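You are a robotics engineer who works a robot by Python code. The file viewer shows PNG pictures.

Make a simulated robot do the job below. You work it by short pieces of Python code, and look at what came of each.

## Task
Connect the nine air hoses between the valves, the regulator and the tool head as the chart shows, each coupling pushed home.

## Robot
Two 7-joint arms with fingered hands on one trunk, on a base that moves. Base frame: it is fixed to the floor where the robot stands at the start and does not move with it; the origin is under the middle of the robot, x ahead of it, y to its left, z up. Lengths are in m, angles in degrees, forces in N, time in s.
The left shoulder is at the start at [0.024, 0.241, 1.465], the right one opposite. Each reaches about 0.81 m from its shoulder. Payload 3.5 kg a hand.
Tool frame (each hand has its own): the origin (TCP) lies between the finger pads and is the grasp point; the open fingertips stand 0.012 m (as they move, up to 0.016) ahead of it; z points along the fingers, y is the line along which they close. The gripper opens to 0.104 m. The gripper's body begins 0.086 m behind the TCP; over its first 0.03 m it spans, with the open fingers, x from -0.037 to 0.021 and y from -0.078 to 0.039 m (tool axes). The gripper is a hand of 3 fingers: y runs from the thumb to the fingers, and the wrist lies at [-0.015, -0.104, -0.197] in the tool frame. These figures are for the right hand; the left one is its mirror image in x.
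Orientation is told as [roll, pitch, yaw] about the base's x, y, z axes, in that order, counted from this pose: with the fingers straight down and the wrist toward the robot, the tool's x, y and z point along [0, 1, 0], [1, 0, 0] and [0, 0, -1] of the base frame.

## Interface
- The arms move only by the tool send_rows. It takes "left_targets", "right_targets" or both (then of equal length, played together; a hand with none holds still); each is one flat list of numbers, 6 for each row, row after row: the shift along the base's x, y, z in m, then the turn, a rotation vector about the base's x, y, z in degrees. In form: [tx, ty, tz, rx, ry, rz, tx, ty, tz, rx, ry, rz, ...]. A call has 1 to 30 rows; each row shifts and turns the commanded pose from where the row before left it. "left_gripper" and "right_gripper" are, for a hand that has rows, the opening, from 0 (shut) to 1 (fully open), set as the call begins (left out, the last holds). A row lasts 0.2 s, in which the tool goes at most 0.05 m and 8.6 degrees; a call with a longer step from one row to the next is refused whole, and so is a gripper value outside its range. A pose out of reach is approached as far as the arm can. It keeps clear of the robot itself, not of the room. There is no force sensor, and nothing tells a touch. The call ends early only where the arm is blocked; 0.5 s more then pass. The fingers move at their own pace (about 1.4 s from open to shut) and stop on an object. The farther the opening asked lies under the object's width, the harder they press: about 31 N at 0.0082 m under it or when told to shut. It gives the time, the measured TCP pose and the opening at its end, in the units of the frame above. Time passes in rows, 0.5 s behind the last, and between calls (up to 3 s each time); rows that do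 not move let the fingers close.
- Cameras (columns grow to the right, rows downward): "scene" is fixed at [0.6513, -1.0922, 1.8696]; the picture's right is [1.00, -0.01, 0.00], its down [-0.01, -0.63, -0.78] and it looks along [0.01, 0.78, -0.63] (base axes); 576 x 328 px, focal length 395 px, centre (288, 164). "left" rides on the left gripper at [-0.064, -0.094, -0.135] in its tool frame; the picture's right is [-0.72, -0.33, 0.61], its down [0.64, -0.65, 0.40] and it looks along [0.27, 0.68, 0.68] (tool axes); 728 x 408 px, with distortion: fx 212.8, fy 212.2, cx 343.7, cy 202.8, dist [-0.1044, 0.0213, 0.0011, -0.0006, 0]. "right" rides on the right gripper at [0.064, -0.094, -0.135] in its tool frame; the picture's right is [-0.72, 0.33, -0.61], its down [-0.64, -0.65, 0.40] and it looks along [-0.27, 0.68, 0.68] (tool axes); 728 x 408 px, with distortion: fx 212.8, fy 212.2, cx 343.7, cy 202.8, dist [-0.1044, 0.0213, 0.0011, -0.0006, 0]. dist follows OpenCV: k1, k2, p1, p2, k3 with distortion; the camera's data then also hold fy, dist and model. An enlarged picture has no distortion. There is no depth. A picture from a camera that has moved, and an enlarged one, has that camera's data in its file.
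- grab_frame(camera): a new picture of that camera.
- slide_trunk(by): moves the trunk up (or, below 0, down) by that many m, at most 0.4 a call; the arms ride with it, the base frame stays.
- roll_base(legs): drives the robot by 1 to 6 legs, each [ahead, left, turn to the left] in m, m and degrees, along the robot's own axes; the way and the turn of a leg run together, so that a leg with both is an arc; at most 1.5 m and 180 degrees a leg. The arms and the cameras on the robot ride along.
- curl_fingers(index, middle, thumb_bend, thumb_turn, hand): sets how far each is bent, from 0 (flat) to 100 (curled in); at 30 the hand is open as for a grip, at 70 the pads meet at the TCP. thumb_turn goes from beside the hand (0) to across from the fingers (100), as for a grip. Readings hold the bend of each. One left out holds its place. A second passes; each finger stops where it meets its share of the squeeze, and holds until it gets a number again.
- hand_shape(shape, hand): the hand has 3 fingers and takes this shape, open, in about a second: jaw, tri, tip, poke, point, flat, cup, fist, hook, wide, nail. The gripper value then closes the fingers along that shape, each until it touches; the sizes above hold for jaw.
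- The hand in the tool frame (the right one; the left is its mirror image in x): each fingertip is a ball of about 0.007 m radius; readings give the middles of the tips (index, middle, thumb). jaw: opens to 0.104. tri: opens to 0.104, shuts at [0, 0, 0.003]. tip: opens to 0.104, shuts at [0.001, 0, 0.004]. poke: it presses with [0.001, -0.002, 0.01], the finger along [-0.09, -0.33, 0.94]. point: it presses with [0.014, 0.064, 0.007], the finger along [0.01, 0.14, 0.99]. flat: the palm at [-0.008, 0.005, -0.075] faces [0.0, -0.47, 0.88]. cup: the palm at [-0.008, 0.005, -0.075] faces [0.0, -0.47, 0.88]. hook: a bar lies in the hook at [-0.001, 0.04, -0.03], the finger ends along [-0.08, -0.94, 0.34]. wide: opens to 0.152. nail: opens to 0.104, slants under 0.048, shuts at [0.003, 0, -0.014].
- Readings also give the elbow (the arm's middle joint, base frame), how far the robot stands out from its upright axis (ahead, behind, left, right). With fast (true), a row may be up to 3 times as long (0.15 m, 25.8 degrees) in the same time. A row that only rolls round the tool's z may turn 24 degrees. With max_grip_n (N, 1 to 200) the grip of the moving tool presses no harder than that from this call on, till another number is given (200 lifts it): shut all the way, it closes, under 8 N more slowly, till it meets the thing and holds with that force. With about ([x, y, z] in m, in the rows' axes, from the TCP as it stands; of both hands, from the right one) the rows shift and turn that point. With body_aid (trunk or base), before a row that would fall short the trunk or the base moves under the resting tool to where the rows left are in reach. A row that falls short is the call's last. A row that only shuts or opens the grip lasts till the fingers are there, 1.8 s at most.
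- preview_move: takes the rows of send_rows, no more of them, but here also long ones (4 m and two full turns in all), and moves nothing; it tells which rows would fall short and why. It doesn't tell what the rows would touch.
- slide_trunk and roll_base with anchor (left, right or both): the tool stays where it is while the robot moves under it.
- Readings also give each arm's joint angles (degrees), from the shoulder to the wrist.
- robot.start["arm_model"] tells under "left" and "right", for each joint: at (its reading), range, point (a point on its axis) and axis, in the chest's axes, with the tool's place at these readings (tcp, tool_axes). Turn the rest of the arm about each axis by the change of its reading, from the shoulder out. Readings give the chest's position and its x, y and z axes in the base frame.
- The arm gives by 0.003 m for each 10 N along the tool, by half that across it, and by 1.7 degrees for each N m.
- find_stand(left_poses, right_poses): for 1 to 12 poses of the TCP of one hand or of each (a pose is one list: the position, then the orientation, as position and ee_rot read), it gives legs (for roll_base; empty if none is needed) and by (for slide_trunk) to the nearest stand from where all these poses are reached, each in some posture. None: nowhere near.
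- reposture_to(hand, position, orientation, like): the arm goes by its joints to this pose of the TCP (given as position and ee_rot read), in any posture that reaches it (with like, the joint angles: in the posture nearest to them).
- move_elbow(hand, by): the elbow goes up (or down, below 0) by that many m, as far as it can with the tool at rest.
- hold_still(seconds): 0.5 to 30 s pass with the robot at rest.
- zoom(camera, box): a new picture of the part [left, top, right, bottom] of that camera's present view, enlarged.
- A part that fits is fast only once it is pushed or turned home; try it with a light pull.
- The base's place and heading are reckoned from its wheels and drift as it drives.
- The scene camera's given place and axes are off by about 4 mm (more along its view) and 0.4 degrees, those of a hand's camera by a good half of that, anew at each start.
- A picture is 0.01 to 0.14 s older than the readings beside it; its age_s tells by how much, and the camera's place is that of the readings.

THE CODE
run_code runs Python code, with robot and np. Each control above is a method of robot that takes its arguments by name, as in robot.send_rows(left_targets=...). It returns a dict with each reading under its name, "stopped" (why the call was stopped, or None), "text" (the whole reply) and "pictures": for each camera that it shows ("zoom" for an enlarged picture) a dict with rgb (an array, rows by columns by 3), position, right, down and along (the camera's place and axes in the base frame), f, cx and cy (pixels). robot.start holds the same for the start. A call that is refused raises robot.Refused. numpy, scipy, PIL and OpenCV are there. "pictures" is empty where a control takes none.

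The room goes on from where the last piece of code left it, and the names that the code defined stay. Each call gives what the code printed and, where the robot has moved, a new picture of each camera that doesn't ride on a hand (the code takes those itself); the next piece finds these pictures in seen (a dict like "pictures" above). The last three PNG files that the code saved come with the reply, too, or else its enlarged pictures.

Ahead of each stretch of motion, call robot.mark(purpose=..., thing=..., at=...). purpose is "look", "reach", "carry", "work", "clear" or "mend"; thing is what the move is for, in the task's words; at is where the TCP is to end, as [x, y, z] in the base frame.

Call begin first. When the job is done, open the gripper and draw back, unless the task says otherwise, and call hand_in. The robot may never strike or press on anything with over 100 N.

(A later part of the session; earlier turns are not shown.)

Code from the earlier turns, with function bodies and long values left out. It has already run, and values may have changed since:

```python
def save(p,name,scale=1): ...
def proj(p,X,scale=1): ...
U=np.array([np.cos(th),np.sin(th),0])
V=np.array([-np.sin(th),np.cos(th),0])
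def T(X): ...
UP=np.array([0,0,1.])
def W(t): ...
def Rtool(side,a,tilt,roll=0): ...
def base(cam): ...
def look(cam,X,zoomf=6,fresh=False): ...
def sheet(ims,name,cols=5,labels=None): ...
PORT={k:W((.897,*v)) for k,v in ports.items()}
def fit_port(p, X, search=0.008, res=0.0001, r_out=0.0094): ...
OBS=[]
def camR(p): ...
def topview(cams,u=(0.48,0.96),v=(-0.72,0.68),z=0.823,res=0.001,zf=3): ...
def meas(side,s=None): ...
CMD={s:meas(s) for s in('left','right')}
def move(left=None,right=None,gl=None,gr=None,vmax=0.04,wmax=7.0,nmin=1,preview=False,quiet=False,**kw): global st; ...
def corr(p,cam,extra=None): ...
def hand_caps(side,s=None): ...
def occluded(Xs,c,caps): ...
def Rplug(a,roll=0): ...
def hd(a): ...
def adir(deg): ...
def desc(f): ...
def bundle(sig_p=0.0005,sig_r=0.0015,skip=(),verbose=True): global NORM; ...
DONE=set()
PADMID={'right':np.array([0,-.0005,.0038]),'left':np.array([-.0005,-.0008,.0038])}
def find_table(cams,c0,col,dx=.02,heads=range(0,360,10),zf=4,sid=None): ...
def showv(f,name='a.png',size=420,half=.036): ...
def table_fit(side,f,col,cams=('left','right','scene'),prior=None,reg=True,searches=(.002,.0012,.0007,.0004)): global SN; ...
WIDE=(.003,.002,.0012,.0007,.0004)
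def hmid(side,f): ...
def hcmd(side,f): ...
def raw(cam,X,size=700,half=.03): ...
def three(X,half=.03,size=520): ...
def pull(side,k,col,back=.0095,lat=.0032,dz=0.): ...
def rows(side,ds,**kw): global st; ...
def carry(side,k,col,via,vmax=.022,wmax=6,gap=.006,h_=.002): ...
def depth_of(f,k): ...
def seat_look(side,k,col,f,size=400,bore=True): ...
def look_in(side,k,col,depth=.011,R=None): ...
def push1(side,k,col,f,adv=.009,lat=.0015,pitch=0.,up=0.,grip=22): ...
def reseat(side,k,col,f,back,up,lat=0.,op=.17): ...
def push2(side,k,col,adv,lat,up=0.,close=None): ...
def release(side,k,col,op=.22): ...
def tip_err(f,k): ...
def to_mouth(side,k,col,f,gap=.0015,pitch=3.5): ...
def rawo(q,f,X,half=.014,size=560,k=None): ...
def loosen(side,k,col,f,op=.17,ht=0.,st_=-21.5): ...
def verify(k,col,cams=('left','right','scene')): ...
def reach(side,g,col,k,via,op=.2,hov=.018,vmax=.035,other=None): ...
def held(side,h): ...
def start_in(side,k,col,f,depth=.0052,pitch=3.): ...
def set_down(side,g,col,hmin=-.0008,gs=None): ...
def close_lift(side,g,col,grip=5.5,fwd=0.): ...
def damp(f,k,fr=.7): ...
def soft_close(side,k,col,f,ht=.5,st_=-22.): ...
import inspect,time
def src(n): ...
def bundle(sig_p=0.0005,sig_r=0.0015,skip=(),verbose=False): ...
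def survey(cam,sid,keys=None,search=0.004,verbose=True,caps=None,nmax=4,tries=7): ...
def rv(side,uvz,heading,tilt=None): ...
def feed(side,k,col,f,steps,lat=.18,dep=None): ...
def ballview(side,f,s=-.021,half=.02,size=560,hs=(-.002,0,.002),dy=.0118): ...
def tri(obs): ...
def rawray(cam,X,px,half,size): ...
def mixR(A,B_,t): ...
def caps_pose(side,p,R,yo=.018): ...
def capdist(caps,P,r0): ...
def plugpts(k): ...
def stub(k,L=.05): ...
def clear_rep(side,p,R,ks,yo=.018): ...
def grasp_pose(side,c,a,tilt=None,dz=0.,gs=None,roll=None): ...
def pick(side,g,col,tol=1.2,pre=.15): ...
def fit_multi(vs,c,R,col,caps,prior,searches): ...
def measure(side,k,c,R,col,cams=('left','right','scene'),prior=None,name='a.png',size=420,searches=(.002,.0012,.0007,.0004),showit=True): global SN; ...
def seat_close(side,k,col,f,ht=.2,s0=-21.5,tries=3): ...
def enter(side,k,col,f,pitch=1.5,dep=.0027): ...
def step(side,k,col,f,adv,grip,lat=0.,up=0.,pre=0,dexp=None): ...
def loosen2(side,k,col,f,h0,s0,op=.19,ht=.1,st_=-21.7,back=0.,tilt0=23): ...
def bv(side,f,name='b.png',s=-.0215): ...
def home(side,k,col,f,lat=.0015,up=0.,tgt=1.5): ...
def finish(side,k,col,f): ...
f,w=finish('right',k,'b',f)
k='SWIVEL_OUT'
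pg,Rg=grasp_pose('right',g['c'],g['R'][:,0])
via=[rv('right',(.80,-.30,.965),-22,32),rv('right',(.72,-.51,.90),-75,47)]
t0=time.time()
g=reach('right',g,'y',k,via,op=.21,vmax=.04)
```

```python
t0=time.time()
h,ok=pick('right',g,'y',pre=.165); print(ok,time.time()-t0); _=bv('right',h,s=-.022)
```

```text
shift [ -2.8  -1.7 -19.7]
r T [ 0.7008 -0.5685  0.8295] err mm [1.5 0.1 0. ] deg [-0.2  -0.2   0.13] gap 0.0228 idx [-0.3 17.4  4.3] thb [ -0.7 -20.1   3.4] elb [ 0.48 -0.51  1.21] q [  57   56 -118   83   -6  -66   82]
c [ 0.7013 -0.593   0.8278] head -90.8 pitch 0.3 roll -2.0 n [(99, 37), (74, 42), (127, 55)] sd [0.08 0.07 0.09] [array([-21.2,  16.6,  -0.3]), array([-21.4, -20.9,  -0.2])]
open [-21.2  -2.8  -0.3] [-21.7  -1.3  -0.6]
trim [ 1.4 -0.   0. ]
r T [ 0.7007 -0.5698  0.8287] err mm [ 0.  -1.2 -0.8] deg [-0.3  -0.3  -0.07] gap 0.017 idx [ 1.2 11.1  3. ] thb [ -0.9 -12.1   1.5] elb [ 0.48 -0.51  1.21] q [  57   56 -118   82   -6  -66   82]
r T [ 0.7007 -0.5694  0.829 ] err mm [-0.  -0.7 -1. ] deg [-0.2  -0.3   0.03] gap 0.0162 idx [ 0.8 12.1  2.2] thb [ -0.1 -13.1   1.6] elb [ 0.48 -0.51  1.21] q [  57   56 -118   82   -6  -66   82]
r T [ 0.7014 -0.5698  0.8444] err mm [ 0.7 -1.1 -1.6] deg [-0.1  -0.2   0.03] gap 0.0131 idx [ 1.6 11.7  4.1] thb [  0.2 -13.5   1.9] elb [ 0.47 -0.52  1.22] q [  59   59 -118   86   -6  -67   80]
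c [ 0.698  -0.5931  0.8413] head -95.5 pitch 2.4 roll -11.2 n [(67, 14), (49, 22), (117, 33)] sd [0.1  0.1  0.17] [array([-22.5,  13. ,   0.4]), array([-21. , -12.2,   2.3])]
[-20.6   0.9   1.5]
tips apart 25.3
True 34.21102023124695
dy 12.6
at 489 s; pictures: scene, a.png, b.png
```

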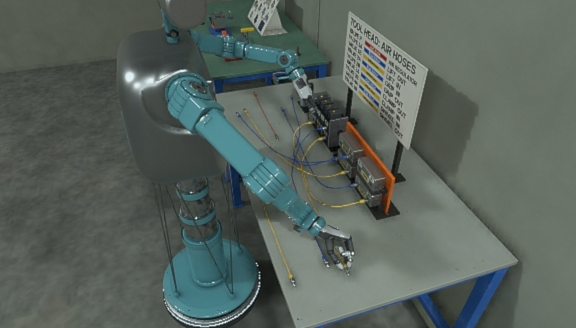

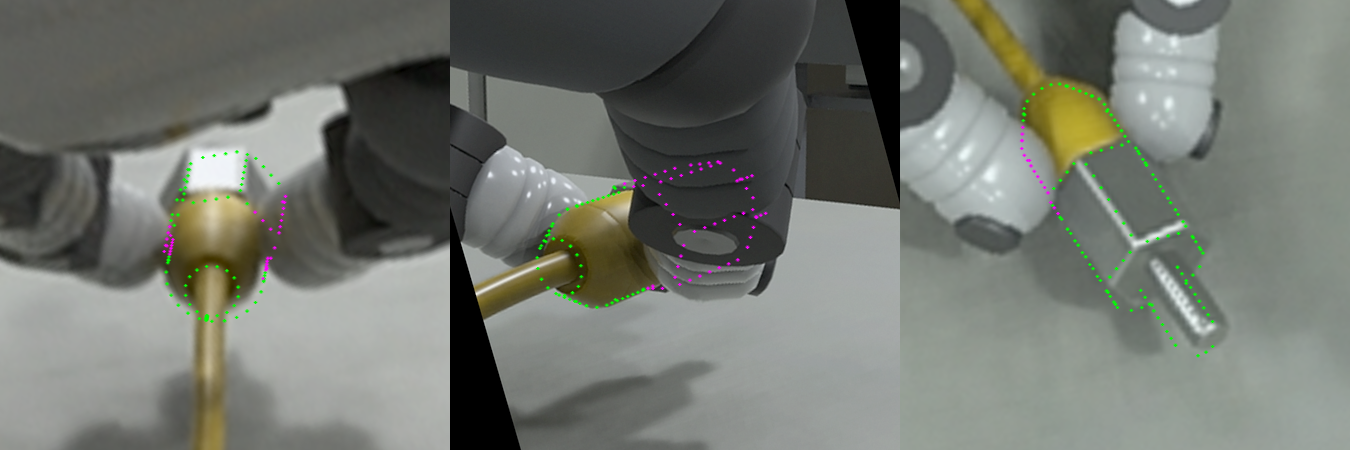

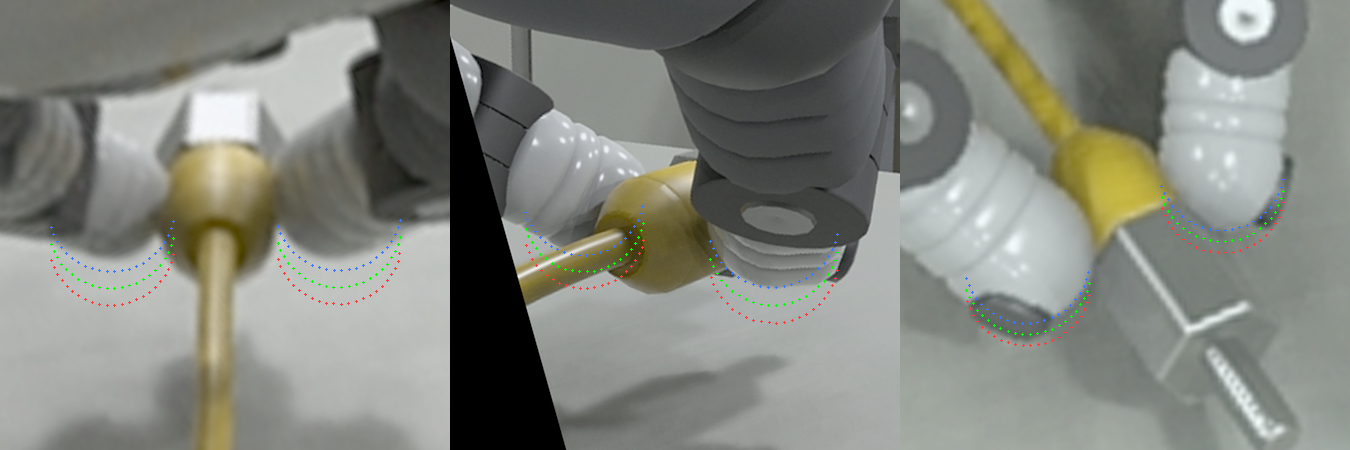

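```python
t0=time.time()
via=[rv('right',(.70,-.53,.872),-82),rv('right',(.715,-.40,.905),-52),rv('right',(.77,-.285,.935),-18),rv('right',(.815,-.255,.942),-4)]
f=carry('right',k,'y',via,vmax=.02,wmax=5,h_=.0025); print(held('right',None),time.time()-t0); _=bv('right',f,s=-.022)
```

```text
r T [ 0.8508 -0.2489  0.9424] err mm [0.8 0.5 0.6] deg [ 0.1   0.1  -0.07] gap 0.0122 idx [ 0.7 11.1  3.3] thb [ -0.7 -13.1   3.1] elb [ 0.51 -0.49  1.22] q [ 63  52 -95  88 -56   3  62]
SWIVEL_OUT: tip gap 5.9 lateral 2.85 up 1.87 (sd 0.13 0.09) yaw 4.3 pitch 2.9 n [(59, 36), (53, 39), (61, 50)]
[-21.7   0.6   2.4] [-22.1  -0.1   2.5]
nail offset (x,z) -0.6 0.4 score 418 -> pad s -19.6 h 2.5
tips apart 24.2
True 51.15182685852051
dy 12.1
at 493 s; pictures: scene, a.png, b.png
```

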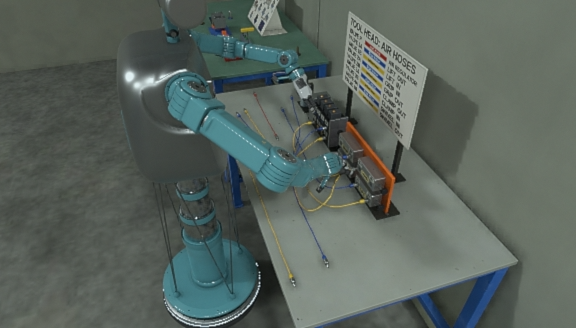

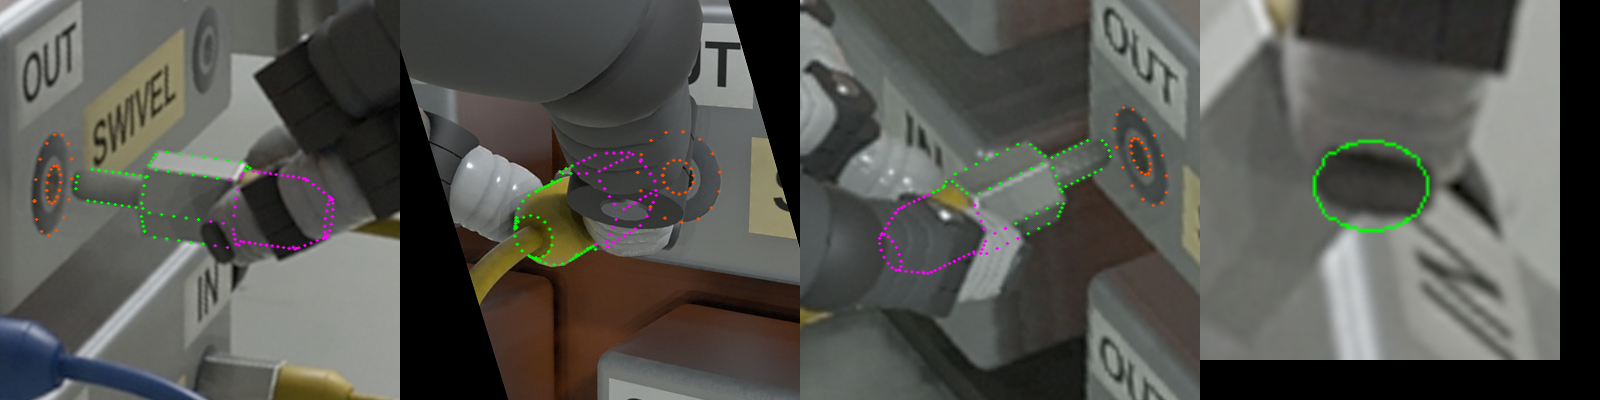

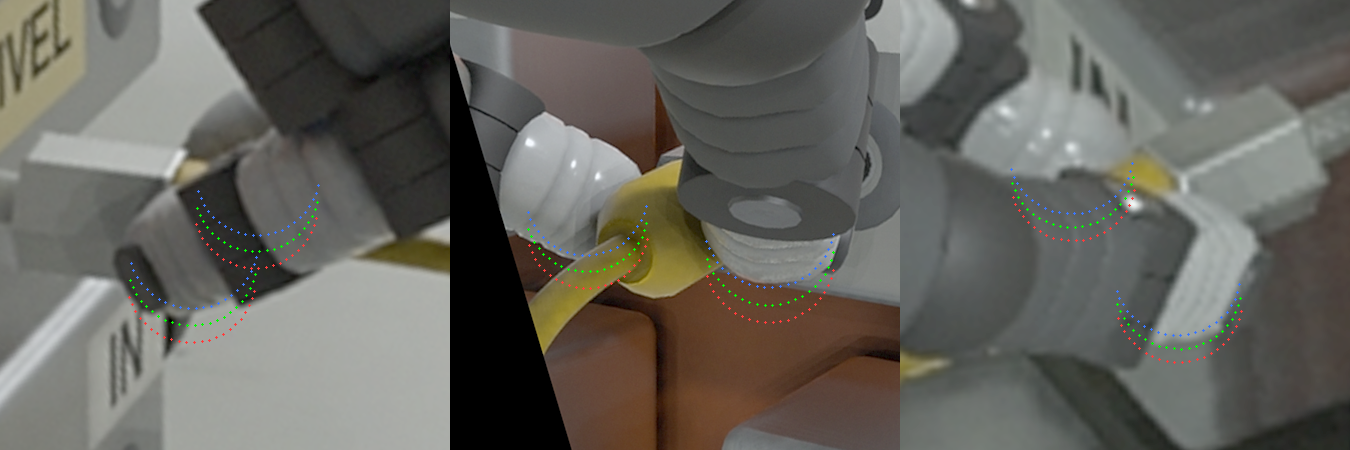

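```python
t0=time.time()
f=enter('right',k,'y',f); print(depth_of(f,k),held('right',None),time.time()-t0)
```

```text
r T [ 0.8551 -0.2499  0.9413] err mm [ 0.3 -0.6  0.4] deg [0.05 0.16 0.03] gap 0.0127 idx [ 0.7 11.1  3.3] thb [  0.8 -13.1   2.9] elb [ 0.54 -0.49  1.25] q [  73   50 -111   88  -50   -5   67]
SWIVEL_OUT: tip gap 1.9 lateral -1.44 up -0.20 (sd 0.15 0.09) yaw -2.8 pitch 1.2 n [(54, 28), (51, 33), (68, 50)]
[-20.8  -0.7   2.4] [-21.4  -0.4   2.5]
nail offset (x,z) -0.8 0.8 score 404 -> pad s -19.9 h 2.2
err [ 1.9118 -1.4428 -0.2004]
tips apart 24.2
lead 0.3
r T [ 0.8581 -0.252   0.9416] err mm [-0.5 -1.9  0.5] deg [-0.09  0.3  -0.07] gap 0.0133 idx [ 0.7 11.1  3.3] thb [  1.3 -12.5   2.5] elb [ 0.52 -0.48  1.23] q [  66   51 -100   86  -55    2   65]
SWIVEL_OUT: tip gap -0.2 lateral -0.26 up 0.14 (sd 0.15 0.10) yaw 0.4 pitch 3.2 n [(68, 25), (52, 33), (64, 23)]
[-19.7  -1.7   2.7] [-19.5  -0.3   3.4]
nail offset (x,z) -0.8 1.4 score 438 -> pad s -18.2 h 2.9
tips apart 23.6
0.00018101946094326723 True 52.47342586517334
at 495 s; pictures: scene, a.png, b.png
```

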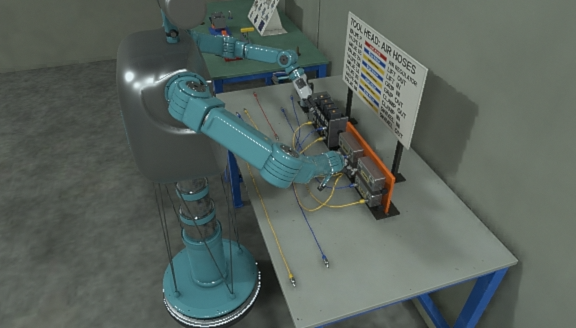

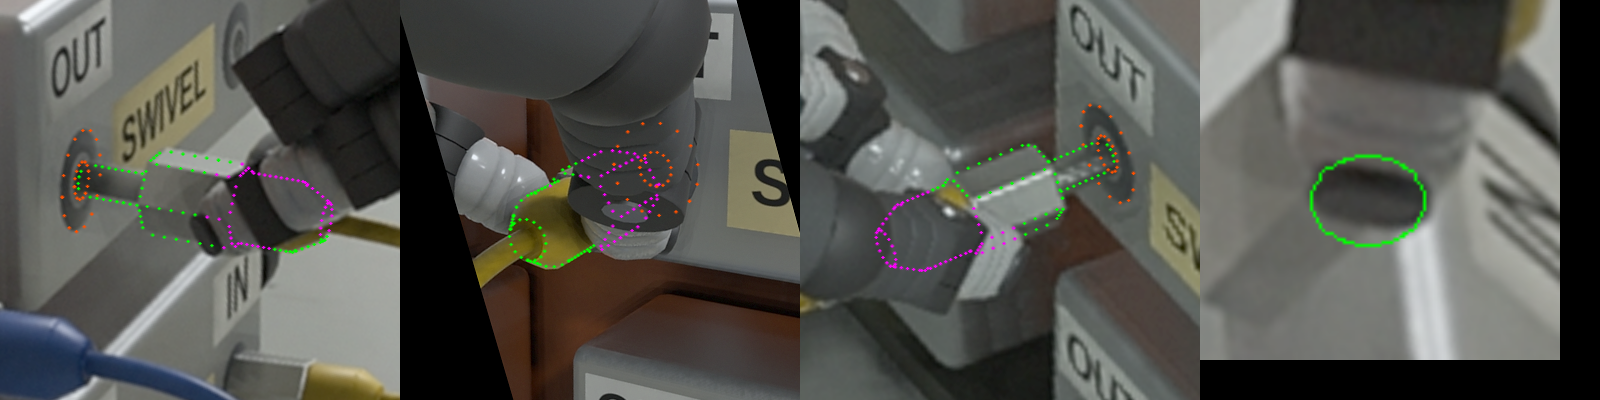

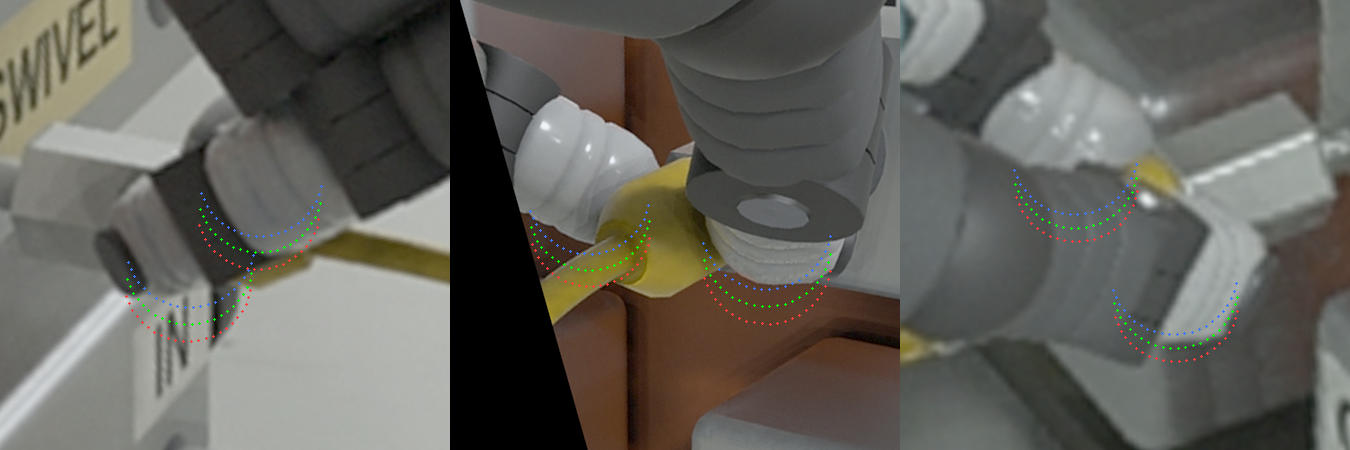

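```python
f2=measure('right',k,f['c'],f['R'],'y',size=400,showit=False); bundle(verbose=True)
X=PORT[k]-NORM*.004
ims=[rawo(q,f2,X,half=.013,size=520,k=k) for q in f2['vs']]
ims2=[np.clip(255*(raw(c,X,size=520,half=.013)/255.)**.7,0,255).astype(np.uint8) for c in('left','right','scene')]
sheet(ims+ims2,'a.png',3)
for q in f2['vs']:
    Xc,sc,inl,r=fit_port(q,PORT[k],.003); print(q['cam'],(T(Xc-PORT[k])*1000).round(2),round(sc,2),round(inl,2),round(r*1000,2))
```

```text
SWIVEL_OUT: tip gap -0.1 lateral -1.93 up 0.19 (sd 0.17 0.09) yaw -1.8 pitch 3.2 n [(67, 37), (53, 39), (62, 45)]
left ['1A', '2A', '3A', '2B'] [ 0.38  0.13 -0.54] [-0.057  0.054 -0.011] rms 0.22
right ['SWIVEL_IN', 'GRIP_OUT', '3B', '2A'] [-0.69  0.19  0.55] [ 0.074 -0.05   0.026] rms 0.35
left [-0.    1.63  0.56] 0.46 0.82 9.33
right [-0.   -0.14  0.95] 0.14 0.35 9.4
scene [ 0.   -0.04  0.03] 0.33 0.71 9.3
at 495 s; pictures: a.png
```

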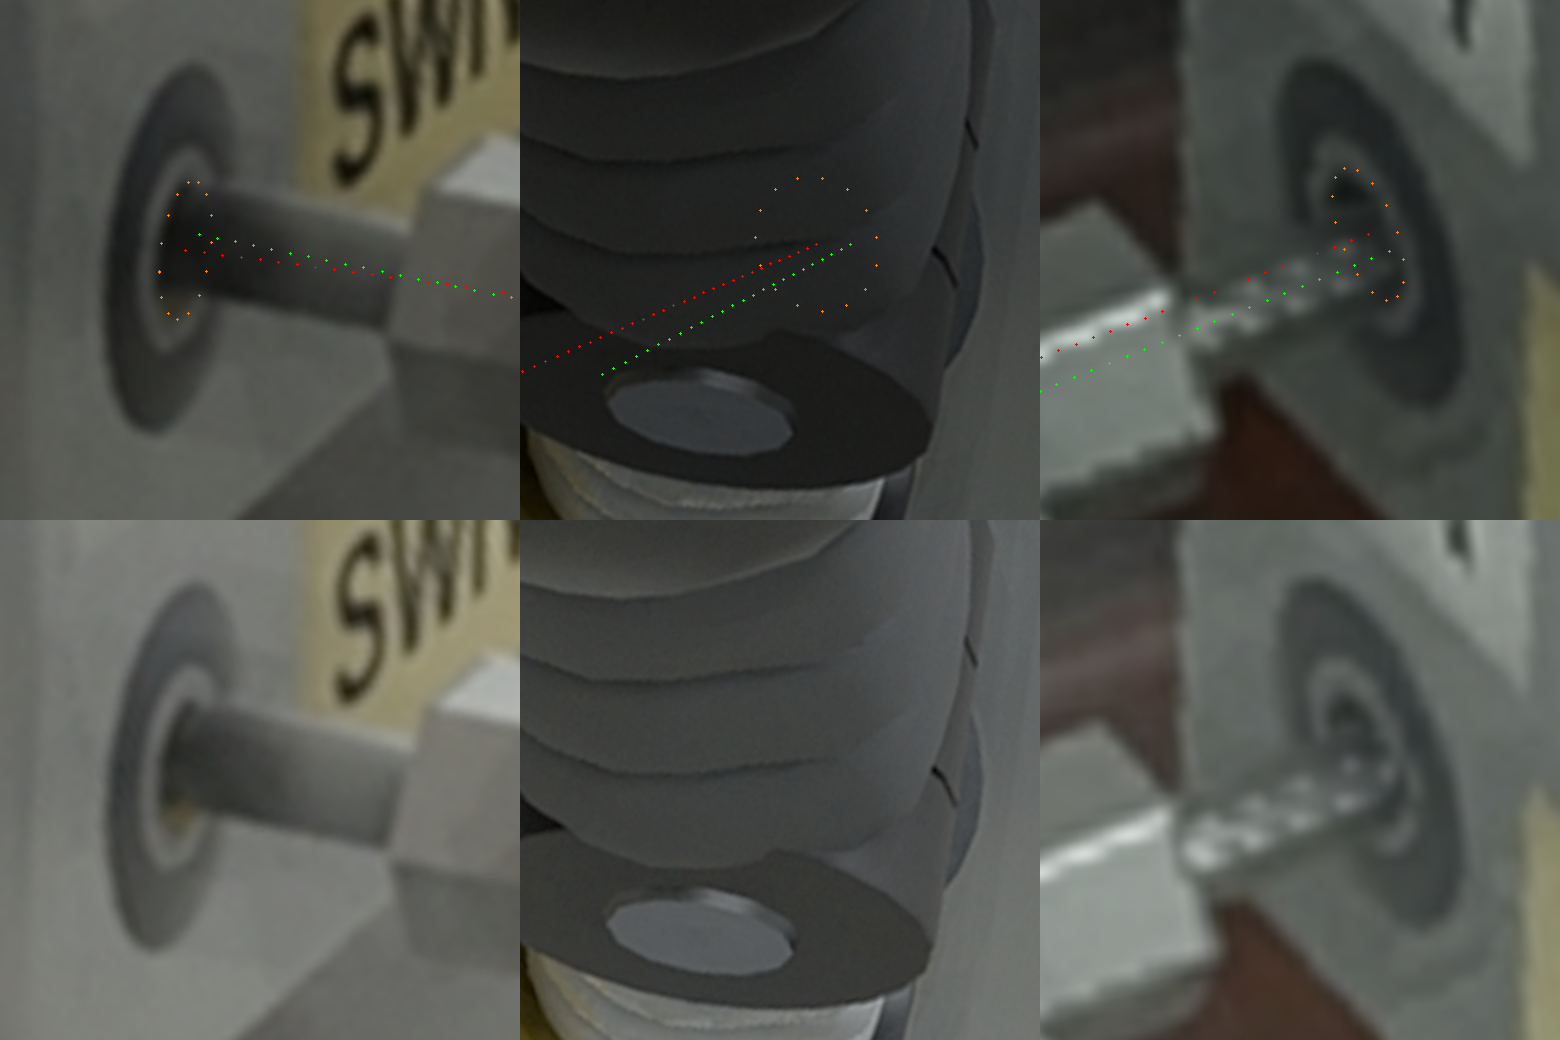

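```python
FOCUS=[None]
def survey(cam,sid,keys=None,search=0.004,verbose=True,caps=None,nmax=4,tries=7):
    b=base(cam); out=[]; n=0
    caps=hand_caps('left')+hand_caps('right')
    OBS[:]=[o for o in OBS if not(o[0]==sid and o[1]==cam)]
    ks=[k for k in (keys or PORT) if k not in DONE and (k!='AIR' or FOCUS[0]=='AIR')]
    ks.sort(key=lambda k:np.linalg.norm(b['position']-PORT[k])/max(abs((b['position']-PORT[k])@U)/np.linalg.norm(b['position']-PORT[k]),.05)**.5)
    if FOCUS[0]:
        near=sorted(ks,key=lambda k:np.linalg.norm(PORT[k]-PORT[FOCUS[0]]))[:2]; ks=near+[k for k in ks if k not in near]
    for k in ks:
        X=PORT[k]; dv=b['position']-X
        if abs(dv@U)/np.linalg.norm(dv)<0.2: continue
        ring=np.array([X-NORM*.001+.0094*(np.cos(t)*V+np.sin(t)*UP) for t in np.arange(0,6.28,.785)])
        if occluded(ring,np.array(b['position']),caps).mean()>.55: continue
        p=look(cam,X)
        if p is None: continue
        q=corr(p,cam)
        if np.linalg.norm(proj(q,X+UP*.01)-proj(q,X))>90: p=look(cam,X,3.5); q=corr(p,cam)
        Xc,sc,inl,r=fit_port(q,X,search); tries-=1
        ok=sc>0.25 and inl>(0.45 if cam=='scene' else .6) and abs(r-.0094)<.0005 and np.linalg.norm(Xc-X)<search*1.1
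        if ok:
            d=camR(q).T@(Xc-q['position']); OBS.append((sid,cam,np.array(p['position']),camR(p),k,d/np.linalg.norm(d))); n+=1
            out.append('%s%s'%(k,(T(Xc-X)[1:]*1000).round(1)))
        if n>=nmax or tries<=0: break
    if verbose: print(cam,sid,' '.join(out))
    return n
def tipview(f,k,name='b.png'):
    X=PORT[k]-NORM*.004; sheet([np.clip(255*(rawo(q,f,X,half=.013,size=450,k=k)/255.)**.75,0,255).astype(np.uint8) for q in f['vs']],name,3)
FOCUS[0]=k
rows('right',[-NORM*.0009+V*.0016])
f=seat_look('right',k,'y',dict(c=f2['c']+V*.0016-NORM*.0005,R=f2['R']),bore=False); bundle(verbose=True); tipview(f,k)
```

```text
r T [ 0.8592 -0.2502  0.9407] err mm [ 1.5 -1.6 -0.4] deg [-0.1   0.1  -0.17] gap 0.0114 idx [ 0.7 11.1  3.3] thb [ -0.8 -12.8   2.7] elb [ 0.52 -0.49  1.23] q [  67   51 -101   86  -55    1   65]
SWIVEL_OUT: tip gap -1.0 lateral 0.81 up 0.96 (sd 0.15 0.09) yaw 2.1 pitch 3.6 n [(55, 35), (53, 31), (61, 43)]
[-20.    0.3   2.5] [-21.2   1.3   2.9]
nail offset (x,z) -1.2 -1.6 score 423 -> pad s -19.3 h 3.7
left ['SWIVEL_OUT', 'SWIVEL_IN', '1A', '2A'] [ 0.4   0.16 -0.77] [-0.009  0.079  0.016] rms 0.15
right ['SWIVEL_IN', 'GRIP_OUT', '3B', '2A'] [ 0.29 -0.23  0.03] [ 0.042  0.035 -0.015] rms 0.15
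at 496 s; pictures: scene, a.png, b.png
```

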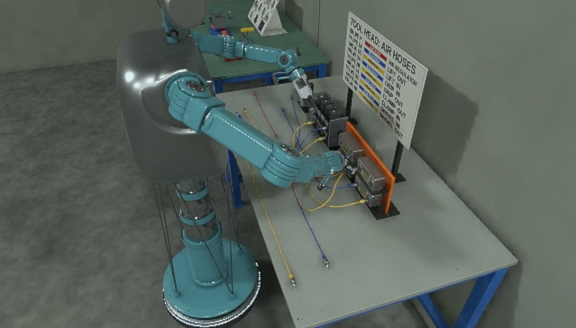

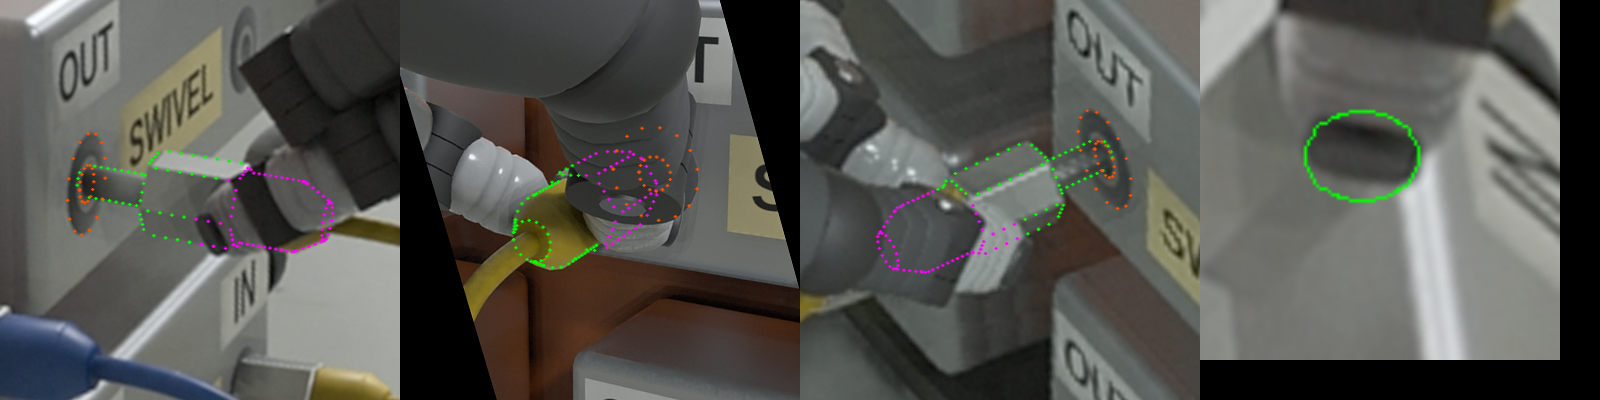

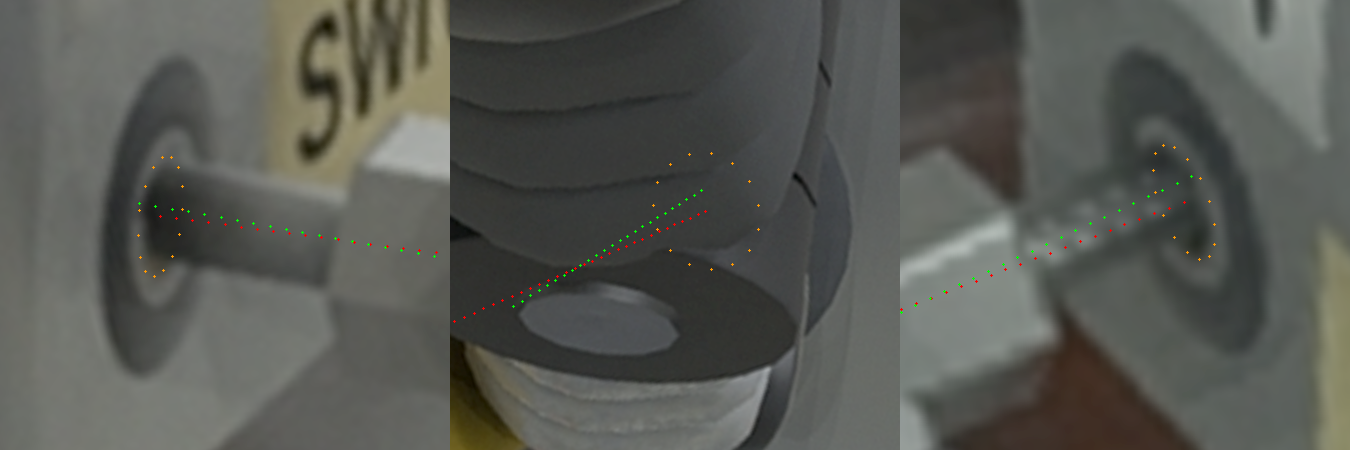

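```python
rows('right',[NORM*.0019-UP*.0004-V*.0003])
f=seat_look('right',k,'y',dict(c=f['c']+NORM*.0018,R=f['R'])); _=bv('right',f); print(held('right',None))
```

```text
r T [ 0.8626 -0.2498  0.941 ] err mm [ 3.  -0.9  0.3] deg [-0.1  -0.    0.03] gap 0.0101 idx [0.9 7.6 2.7] thb [  0.5 -10.9   2.2] elb [ 0.52 -0.48  1.23] q [  67   50 -100   86  -55    2   65]
SWIVEL_OUT: tip gap -3.2 lateral 0.26 up 0.28 (sd 0.15 0.14) yaw 7.6 pitch 0.5 n [(57, 11), (38, 4), (56, 11)]
[-17.7   3.5   1. ] [-21.3   5.    1.3]
nail offset (x,z) -0.2 -0.8 score 503 -> pad s -17.0 h 1.6
dy 11.8
tips apart 18.5
False
at 497 s; pictures: scene, a.png, b.png
```

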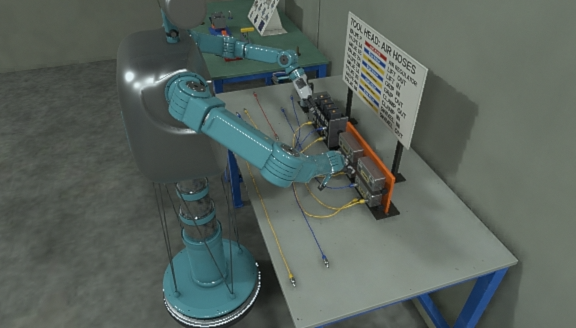

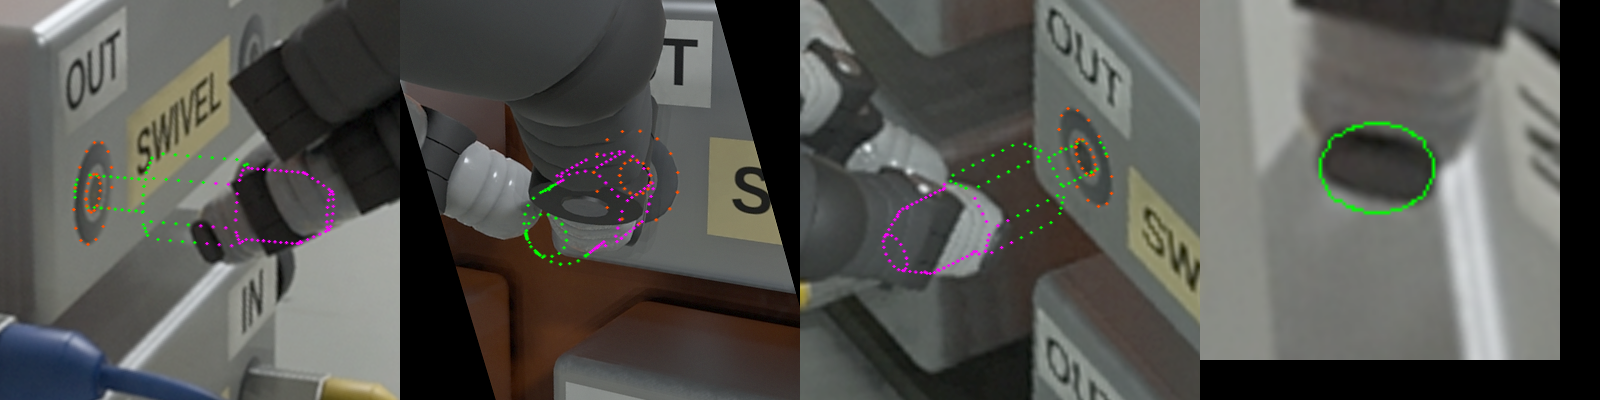

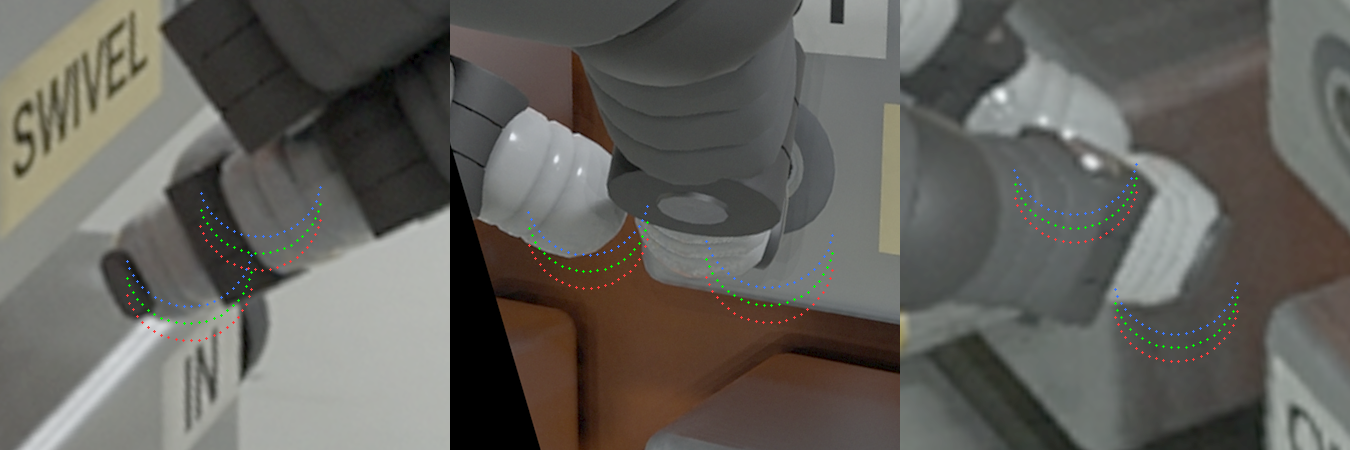

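```python
X=W((.82,-.26,.84))
sheet([raw('left',X,half=.12,size=700),raw('scene',X,half=.12,size=700)],'a.png',2)
p=look('right',X,1.5); save(p,'b.png',1.5)
```

```text
at 497 s; pictures: a.png, b.png
```

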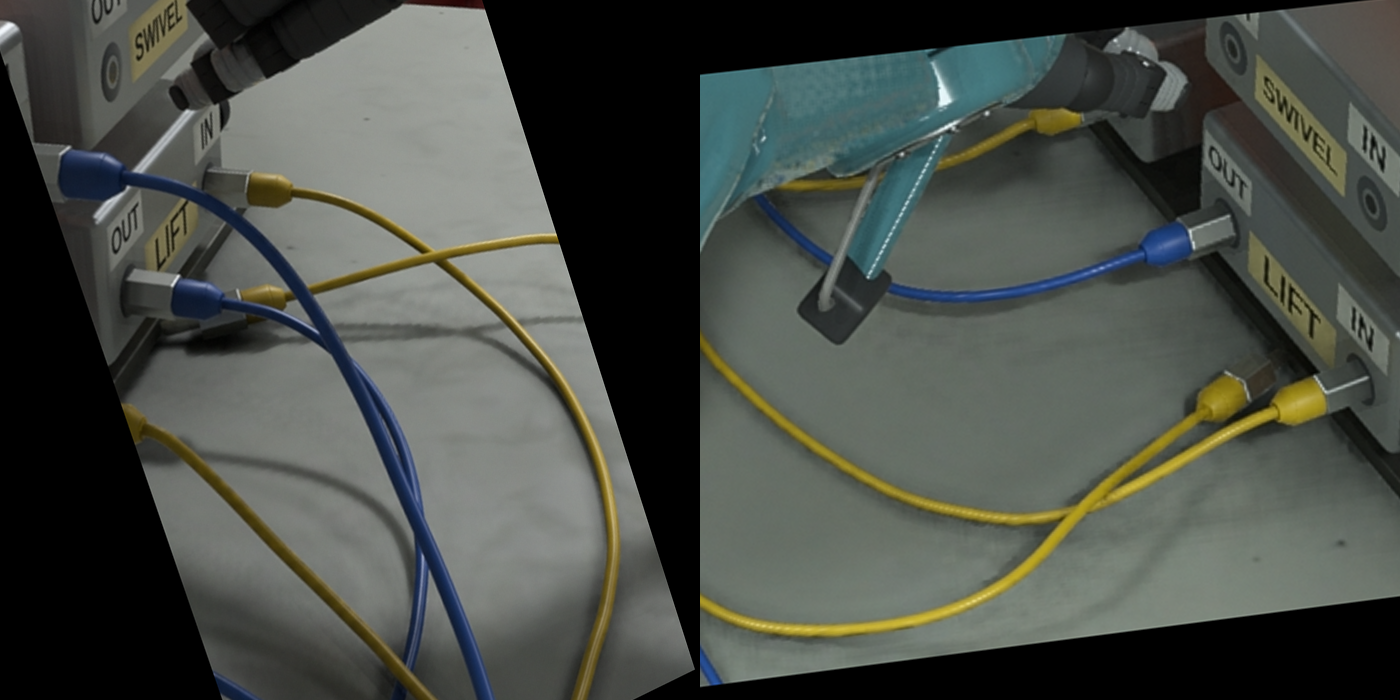

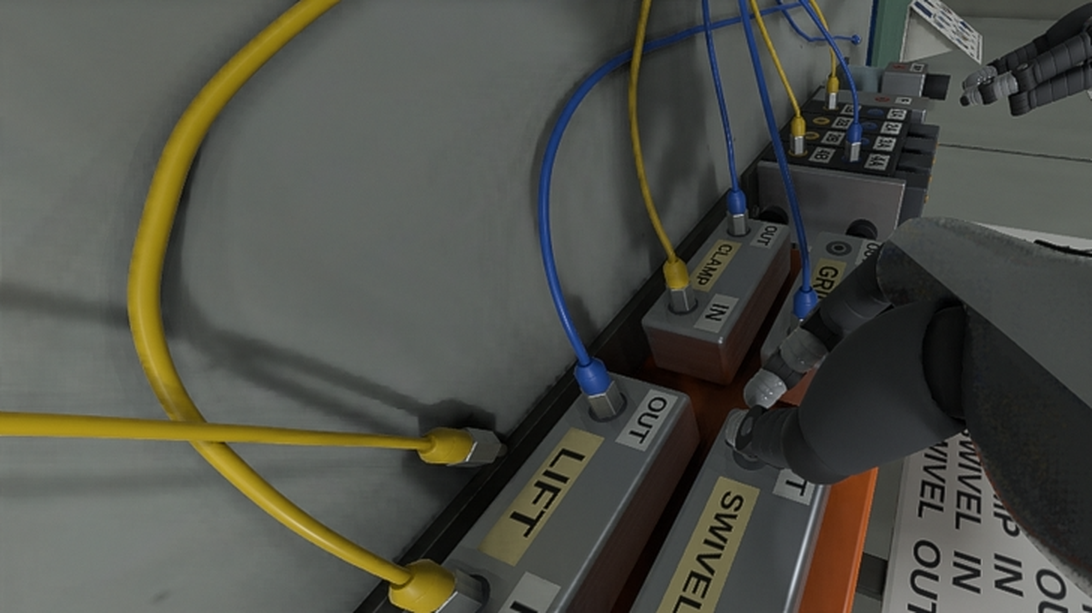

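```python
Bc=tri([rawray('left',X,(263,302),.12,700),rawray('scene',X,(1222-700,400),.12,700)]); print(T(Bc))
a=adir(25)*np.cos(.2)-UP*np.sin(.2)
g=table_fit('right',dict(c=Bc+a*.024,R=Rplug(a)),'y',searches=WIDE); g=fit_multi(g['vs'],g['c'],g['R'],'y',g['caps'],None,WIDE)|dict(vs=g['vs'],caps=g['caps']); print(desc(g)); showv(g,'a.png',size=450)
B=g['c']-g['R'][:,0]*.022; print(T(B))
for tl in(20,30,40,48):
  for dh in(0,-8,-15):
    Rg=Rtool('right',adir(hd(g['R'][:,0])+dh),tl,0); pg=B-Rg@PADMID['right']
    print(tl,dh,clear_rep('right',pg,Rg,['LIFT_OUT','LIFT_IN'],.017).replace('np.float64',''))
```

```text
[ 0.8634 -0.3024  0.8318]
c [ 0.8848 -0.2917  0.827 ] head 25.1 pitch -10.5 roll -0.5 n [(131, 57), (103, 67), (115, 51)] sd [0.05 0.05 0.07] [array([-17.4,  52.8, 109.8]), array([-25.9,  36.3, 108.9])]
c [ 0.885  -0.2916  0.827 ] head 25.0 pitch -10.5 roll -0.5 n [(131, 63), (103, 67), (115, 47)] sd [0.04 0.05 0.07]
[ 0.8654 -0.3007  0.831 ]
20 0 LIFT_OUT plug ((10.4), 8) hose ((9.7), 8) LIFT_IN plug ((-14.3), 1) hose ((-4.3), 1) face 9
20 -8 LIFT_OUT plug ((6.5), 8) hose ((8.1), 8) LIFT_IN plug ((-14.2), 1) hose ((-8.5), 1) face 16
20 -15 LIFT_OUT plug ((3.8), 8) hose ((7.2), 8) LIFT_IN plug ((-11.2), 1) hose ((-9.2), 1) face 18
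30 0 LIFT_OUT plug ((16.3), 8) hose ((12.2), 8) LIFT_IN plug ((-16.6), 1) hose ((-10.1), 1) face 14
30 -8 LIFT_OUT plug ((11.7), 8) hose ((9.6), 8) LIFT_IN plug ((-11.6), 1) hose ((-11.2), 1) face 16
30 -15 LIFT_OUT plug ((7.8), 8) hose ((7.9), 8) LIFT_IN plug ((-7.2), 1) hose ((-11.0), 1) face 18
40 0 LIFT_OUT plug ((22.2), 8) hose ((14.1), 8) LIFT_IN plug ((-11.9), 1) hose ((-10.4), 1) face 14
40 -8 LIFT_OUT plug ((17.0), 8) hose ((10.6), 8) LIFT_IN plug ((-7.0), 1) hose ((-11.6), 1) face 17
40 -15 LIFT_OUT plug ((12.4), 8) hose ((8.0), 8) LIFT_IN plug ((-2.8), 1) hose ((-12.7), 1) face 19
48 0 LIFT_OUT plug ((26.7), 8) hose ((15.4), 8) LIFT_IN plug ((-7.6), 1) hose ((-7.2), 1) face 14
48 -8 LIFT_OUT plug ((21.2), 8) hose ((11.1), 8) LIFT_IN plug ((-3.2), 1) hose ((-8.7), 1) face 17
48 -15 LIFT_OUT plug ((16.3), 8) hose ((7.8), 8) LIFT_IN plug ((0.6), 1) hose ((-10.2), 1) face 19
at 497 s; pictures: a.png
```

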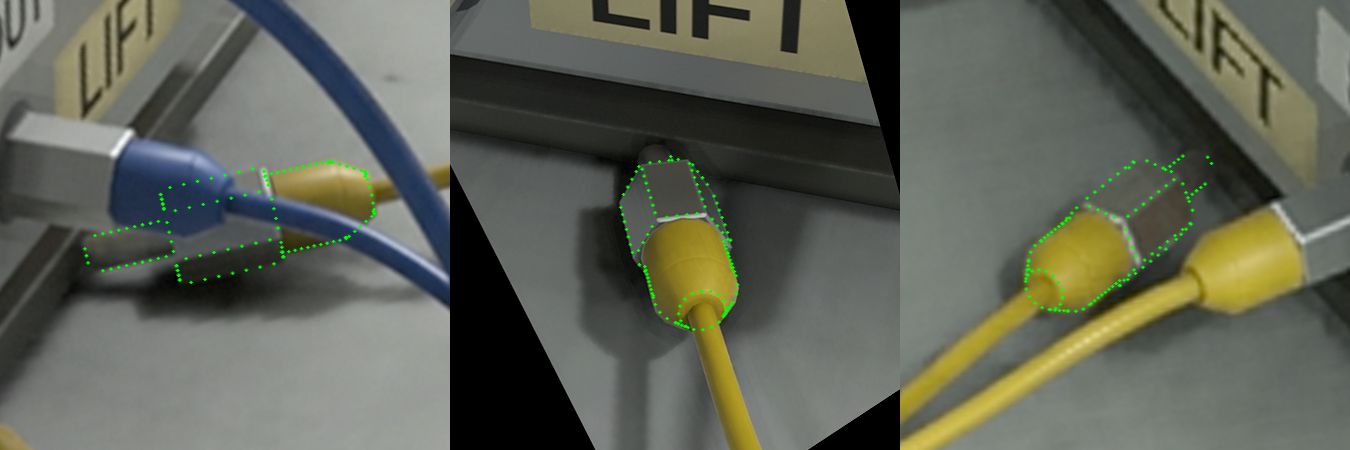

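```python
for tl in(50,54,58):
  for dh in(-12,-17):
   for rl in(0,-7):
    Rg=Rtool('right',adir(hd(g['R'][:,0])+dh),tl,rl); pg=B-Rg@PADMID['right']
    cam=pg+Rg@np.array([.064,-.094,-.135])
    print(tl,dh,rl,clear_rep('right',pg,Rg,['LIFT_OUT','LIFT_IN'],.0165).replace('np.float64',''),'cam',T(cam).round(3),'thumb dz %.1f'%(-Rg[2,1]*12))
```

```text
50 -12 0 LIFT_OUT plug ((19.4), 8) hose ((9.2), 8) LIFT_IN plug ((0.0), 1) hose ((-9.2), 1) face 18 cam [ 0.743 -0.425  0.871] thumb dz -0.0
50 -12 -7 LIFT_OUT plug ((17.5), 8) hose ((3.8), 8) LIFT_IN plug ((-0.8), 1) hose ((-12.6), 1) face 18 cam [ 0.741 -0.42   0.882] thumb dz 1.5
50 -17 0 LIFT_OUT plug ((15.8), 8) hose ((6.9), 8) LIFT_IN plug ((2.7), 1) hose ((-10.8), 1) face 19 cam [ 0.732 -0.414  0.871] thumb dz -0.0
50 -17 -7 LIFT_OUT plug ((13.6), 8) hose ((1.2), 8) LIFT_IN plug ((1.9), 1) hose ((-10.8), 1) face 19 cam [ 0.732 -0.408  0.882] thumb dz 1.5
54 -12 0 LIFT_OUT plug ((21.4), 8) hose ((9.2), 8) LIFT_IN plug ((1.7), 1) hose ((-7.6), 1) face 18 cam [ 0.74  -0.426  0.861] thumb dz -0.0
54 -12 -7 LIFT_OUT plug ((19.9), 8) hose ((4.0), 8) LIFT_IN plug ((0.6), 1) hose ((-12.2), 1) face 18 cam [ 0.739 -0.421  0.872] thumb dz 1.5
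54 -17 0 LIFT_OUT plug ((17.8), 8) hose ((6.6), 8) LIFT_IN plug ((4.3), 1) hose ((-9.5), 1) face 19 cam [ 0.73  -0.414  0.861] thumb dz -0.0
54 -17 -7 LIFT_OUT plug ((15.9), 8) hose ((1.4), 8) LIFT_IN plug ((3.1), 1) hose ((-11.9), 1) face 19 cam [ 0.729 -0.41   0.872] thumb dz 1.5
58 -12 0 LIFT_OUT plug ((23.4), 8) hose ((9.2), 8) LIFT_IN plug ((3.4), 1) hose ((-5.7), 1) face 18 cam [ 0.739 -0.426  0.85 ] thumb dz -0.0
58 -12 -7 LIFT_OUT plug ((22.2), 8) hose ((4.5), 8) LIFT_IN plug ((1.9), 1) hose ((-10.8), 1) face 18 cam [ 0.738 -0.423  0.862] thumb dz 1.5
58 -17 0 LIFT_OUT plug ((19.7), 8) hose ((6.4), 8) LIFT_IN plug ((5.7), 1) hose ((-7.9), 1) face 19 cam [ 0.728 -0.414  0.85 ] thumb dz -0.0
58 -17 -7 LIFT_OUT plug ((18.2), 8) hose ((1.5), 8) LIFT_IN plug ((4.4), 1) hose ((-12.2), 1) face 19 cam [ 0.728 -0.411  0.862] thumb dz 1.5
at 497 s; pictures: none, as the robot has not moved
```

```python
Rg=Rtool('right',adir(hd(g['R'][:,0])-17),53,0); pg=B-Rg@PADMID['right']-W((.001,0,0))
robot.mark(purpose='mend',thing='yellow hose coupling for SWIVEL OUT',at=[float(x) for x in pg])
for dz in(.05,.04,.03,.02,.01): print(dz,clear_rep('right',pg+UP*dz-NORM*dz*.35,Rg,['LIFT_OUT','LIFT_IN'],.0165).replace('np.float64',''))
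pc,Rc=CMD['right']
wp=[(pc-NORM*.018-V*.015-UP*.015,mixR(Rc,Rg,.3)),(pg+UP*.05-NORM*.018,Rg),(pg+UP*.012-NORM*.004,Rg)]
r=move(right=wp,preview=True,vmax=.014,wmax=4)
if 'every row' in r['text']:
    move(right=wp,gr=.19,max_grip_n=200,vmax=.014,wmax=4)
    FOCUS[0]=None
    g=table_fit('right',g,'y',searches=WIDE); print(hcmd('right',g),hmid('right',g)); showv(g,'a.png',size=450)
    sheet(three(meas('right')[0],half=.055),'b.png',3)
```

```text
0.05 LIFT_OUT plug ((30.9), 3) hose ((30.5), 3) LIFT_IN plug ((21.6), 0) hose ((22.1), 0) face 38
0.04 LIFT_OUT plug ((25.3), 3) hose ((23.2), 4) LIFT_IN plug ((14.9), 0) hose ((14.2), 1) face 34
0.03 LIFT_OUT plug ((22.0), 3) hose ((17.6), 4) LIFT_IN plug ((9.8), 0) hose ((4.6), 1) face 31
0.02 LIFT_OUT plug ((21.0), 3) hose ((14.7), 4) LIFT_IN plug ((6.0), 1) hose ((-3.4), 1) face 27
0.01 LIFT_OUT plug ((20.5), 4) hose ((10.9), 5) LIFT_IN plug ((2.9), 1) hose ((-10.2), 1) face 24
9 rows; every row is in reach
right fingertips at the last pose, as now bent (base frame): [[0.908, -0.024, 0.842], [0.88, -0.052, 0.882], [0.915, -0.041, 0.843]]
r T [ 0.8587 -0.3017  0.8465] err mm [ 1.4 -1.1  1.2] deg [ 0.06 -0.4  -0.02] gap 0.0178 idx [-0.8 16.4  4. ] thb [  0.6 -16.7   2.7] elb [ 0.49 -0.43  1.12] q [ 35  36 -50  50 -47  39  14]
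c [ 0.8859 -0.2915  0.827 ] head 26.1 pitch -9.9 roll -0.5 n [(92, 44), (80, 38), (56, 16)] sd [0.08 0.1  0.07] [array([-23.1,  17.6,  14.2]), array([-35. , -13.3,  11.8])]
[-29.5   2.7  11.5] [-28.8   1.7  12.6]
at 499 s; pictures: scene, a.png, b.png
```

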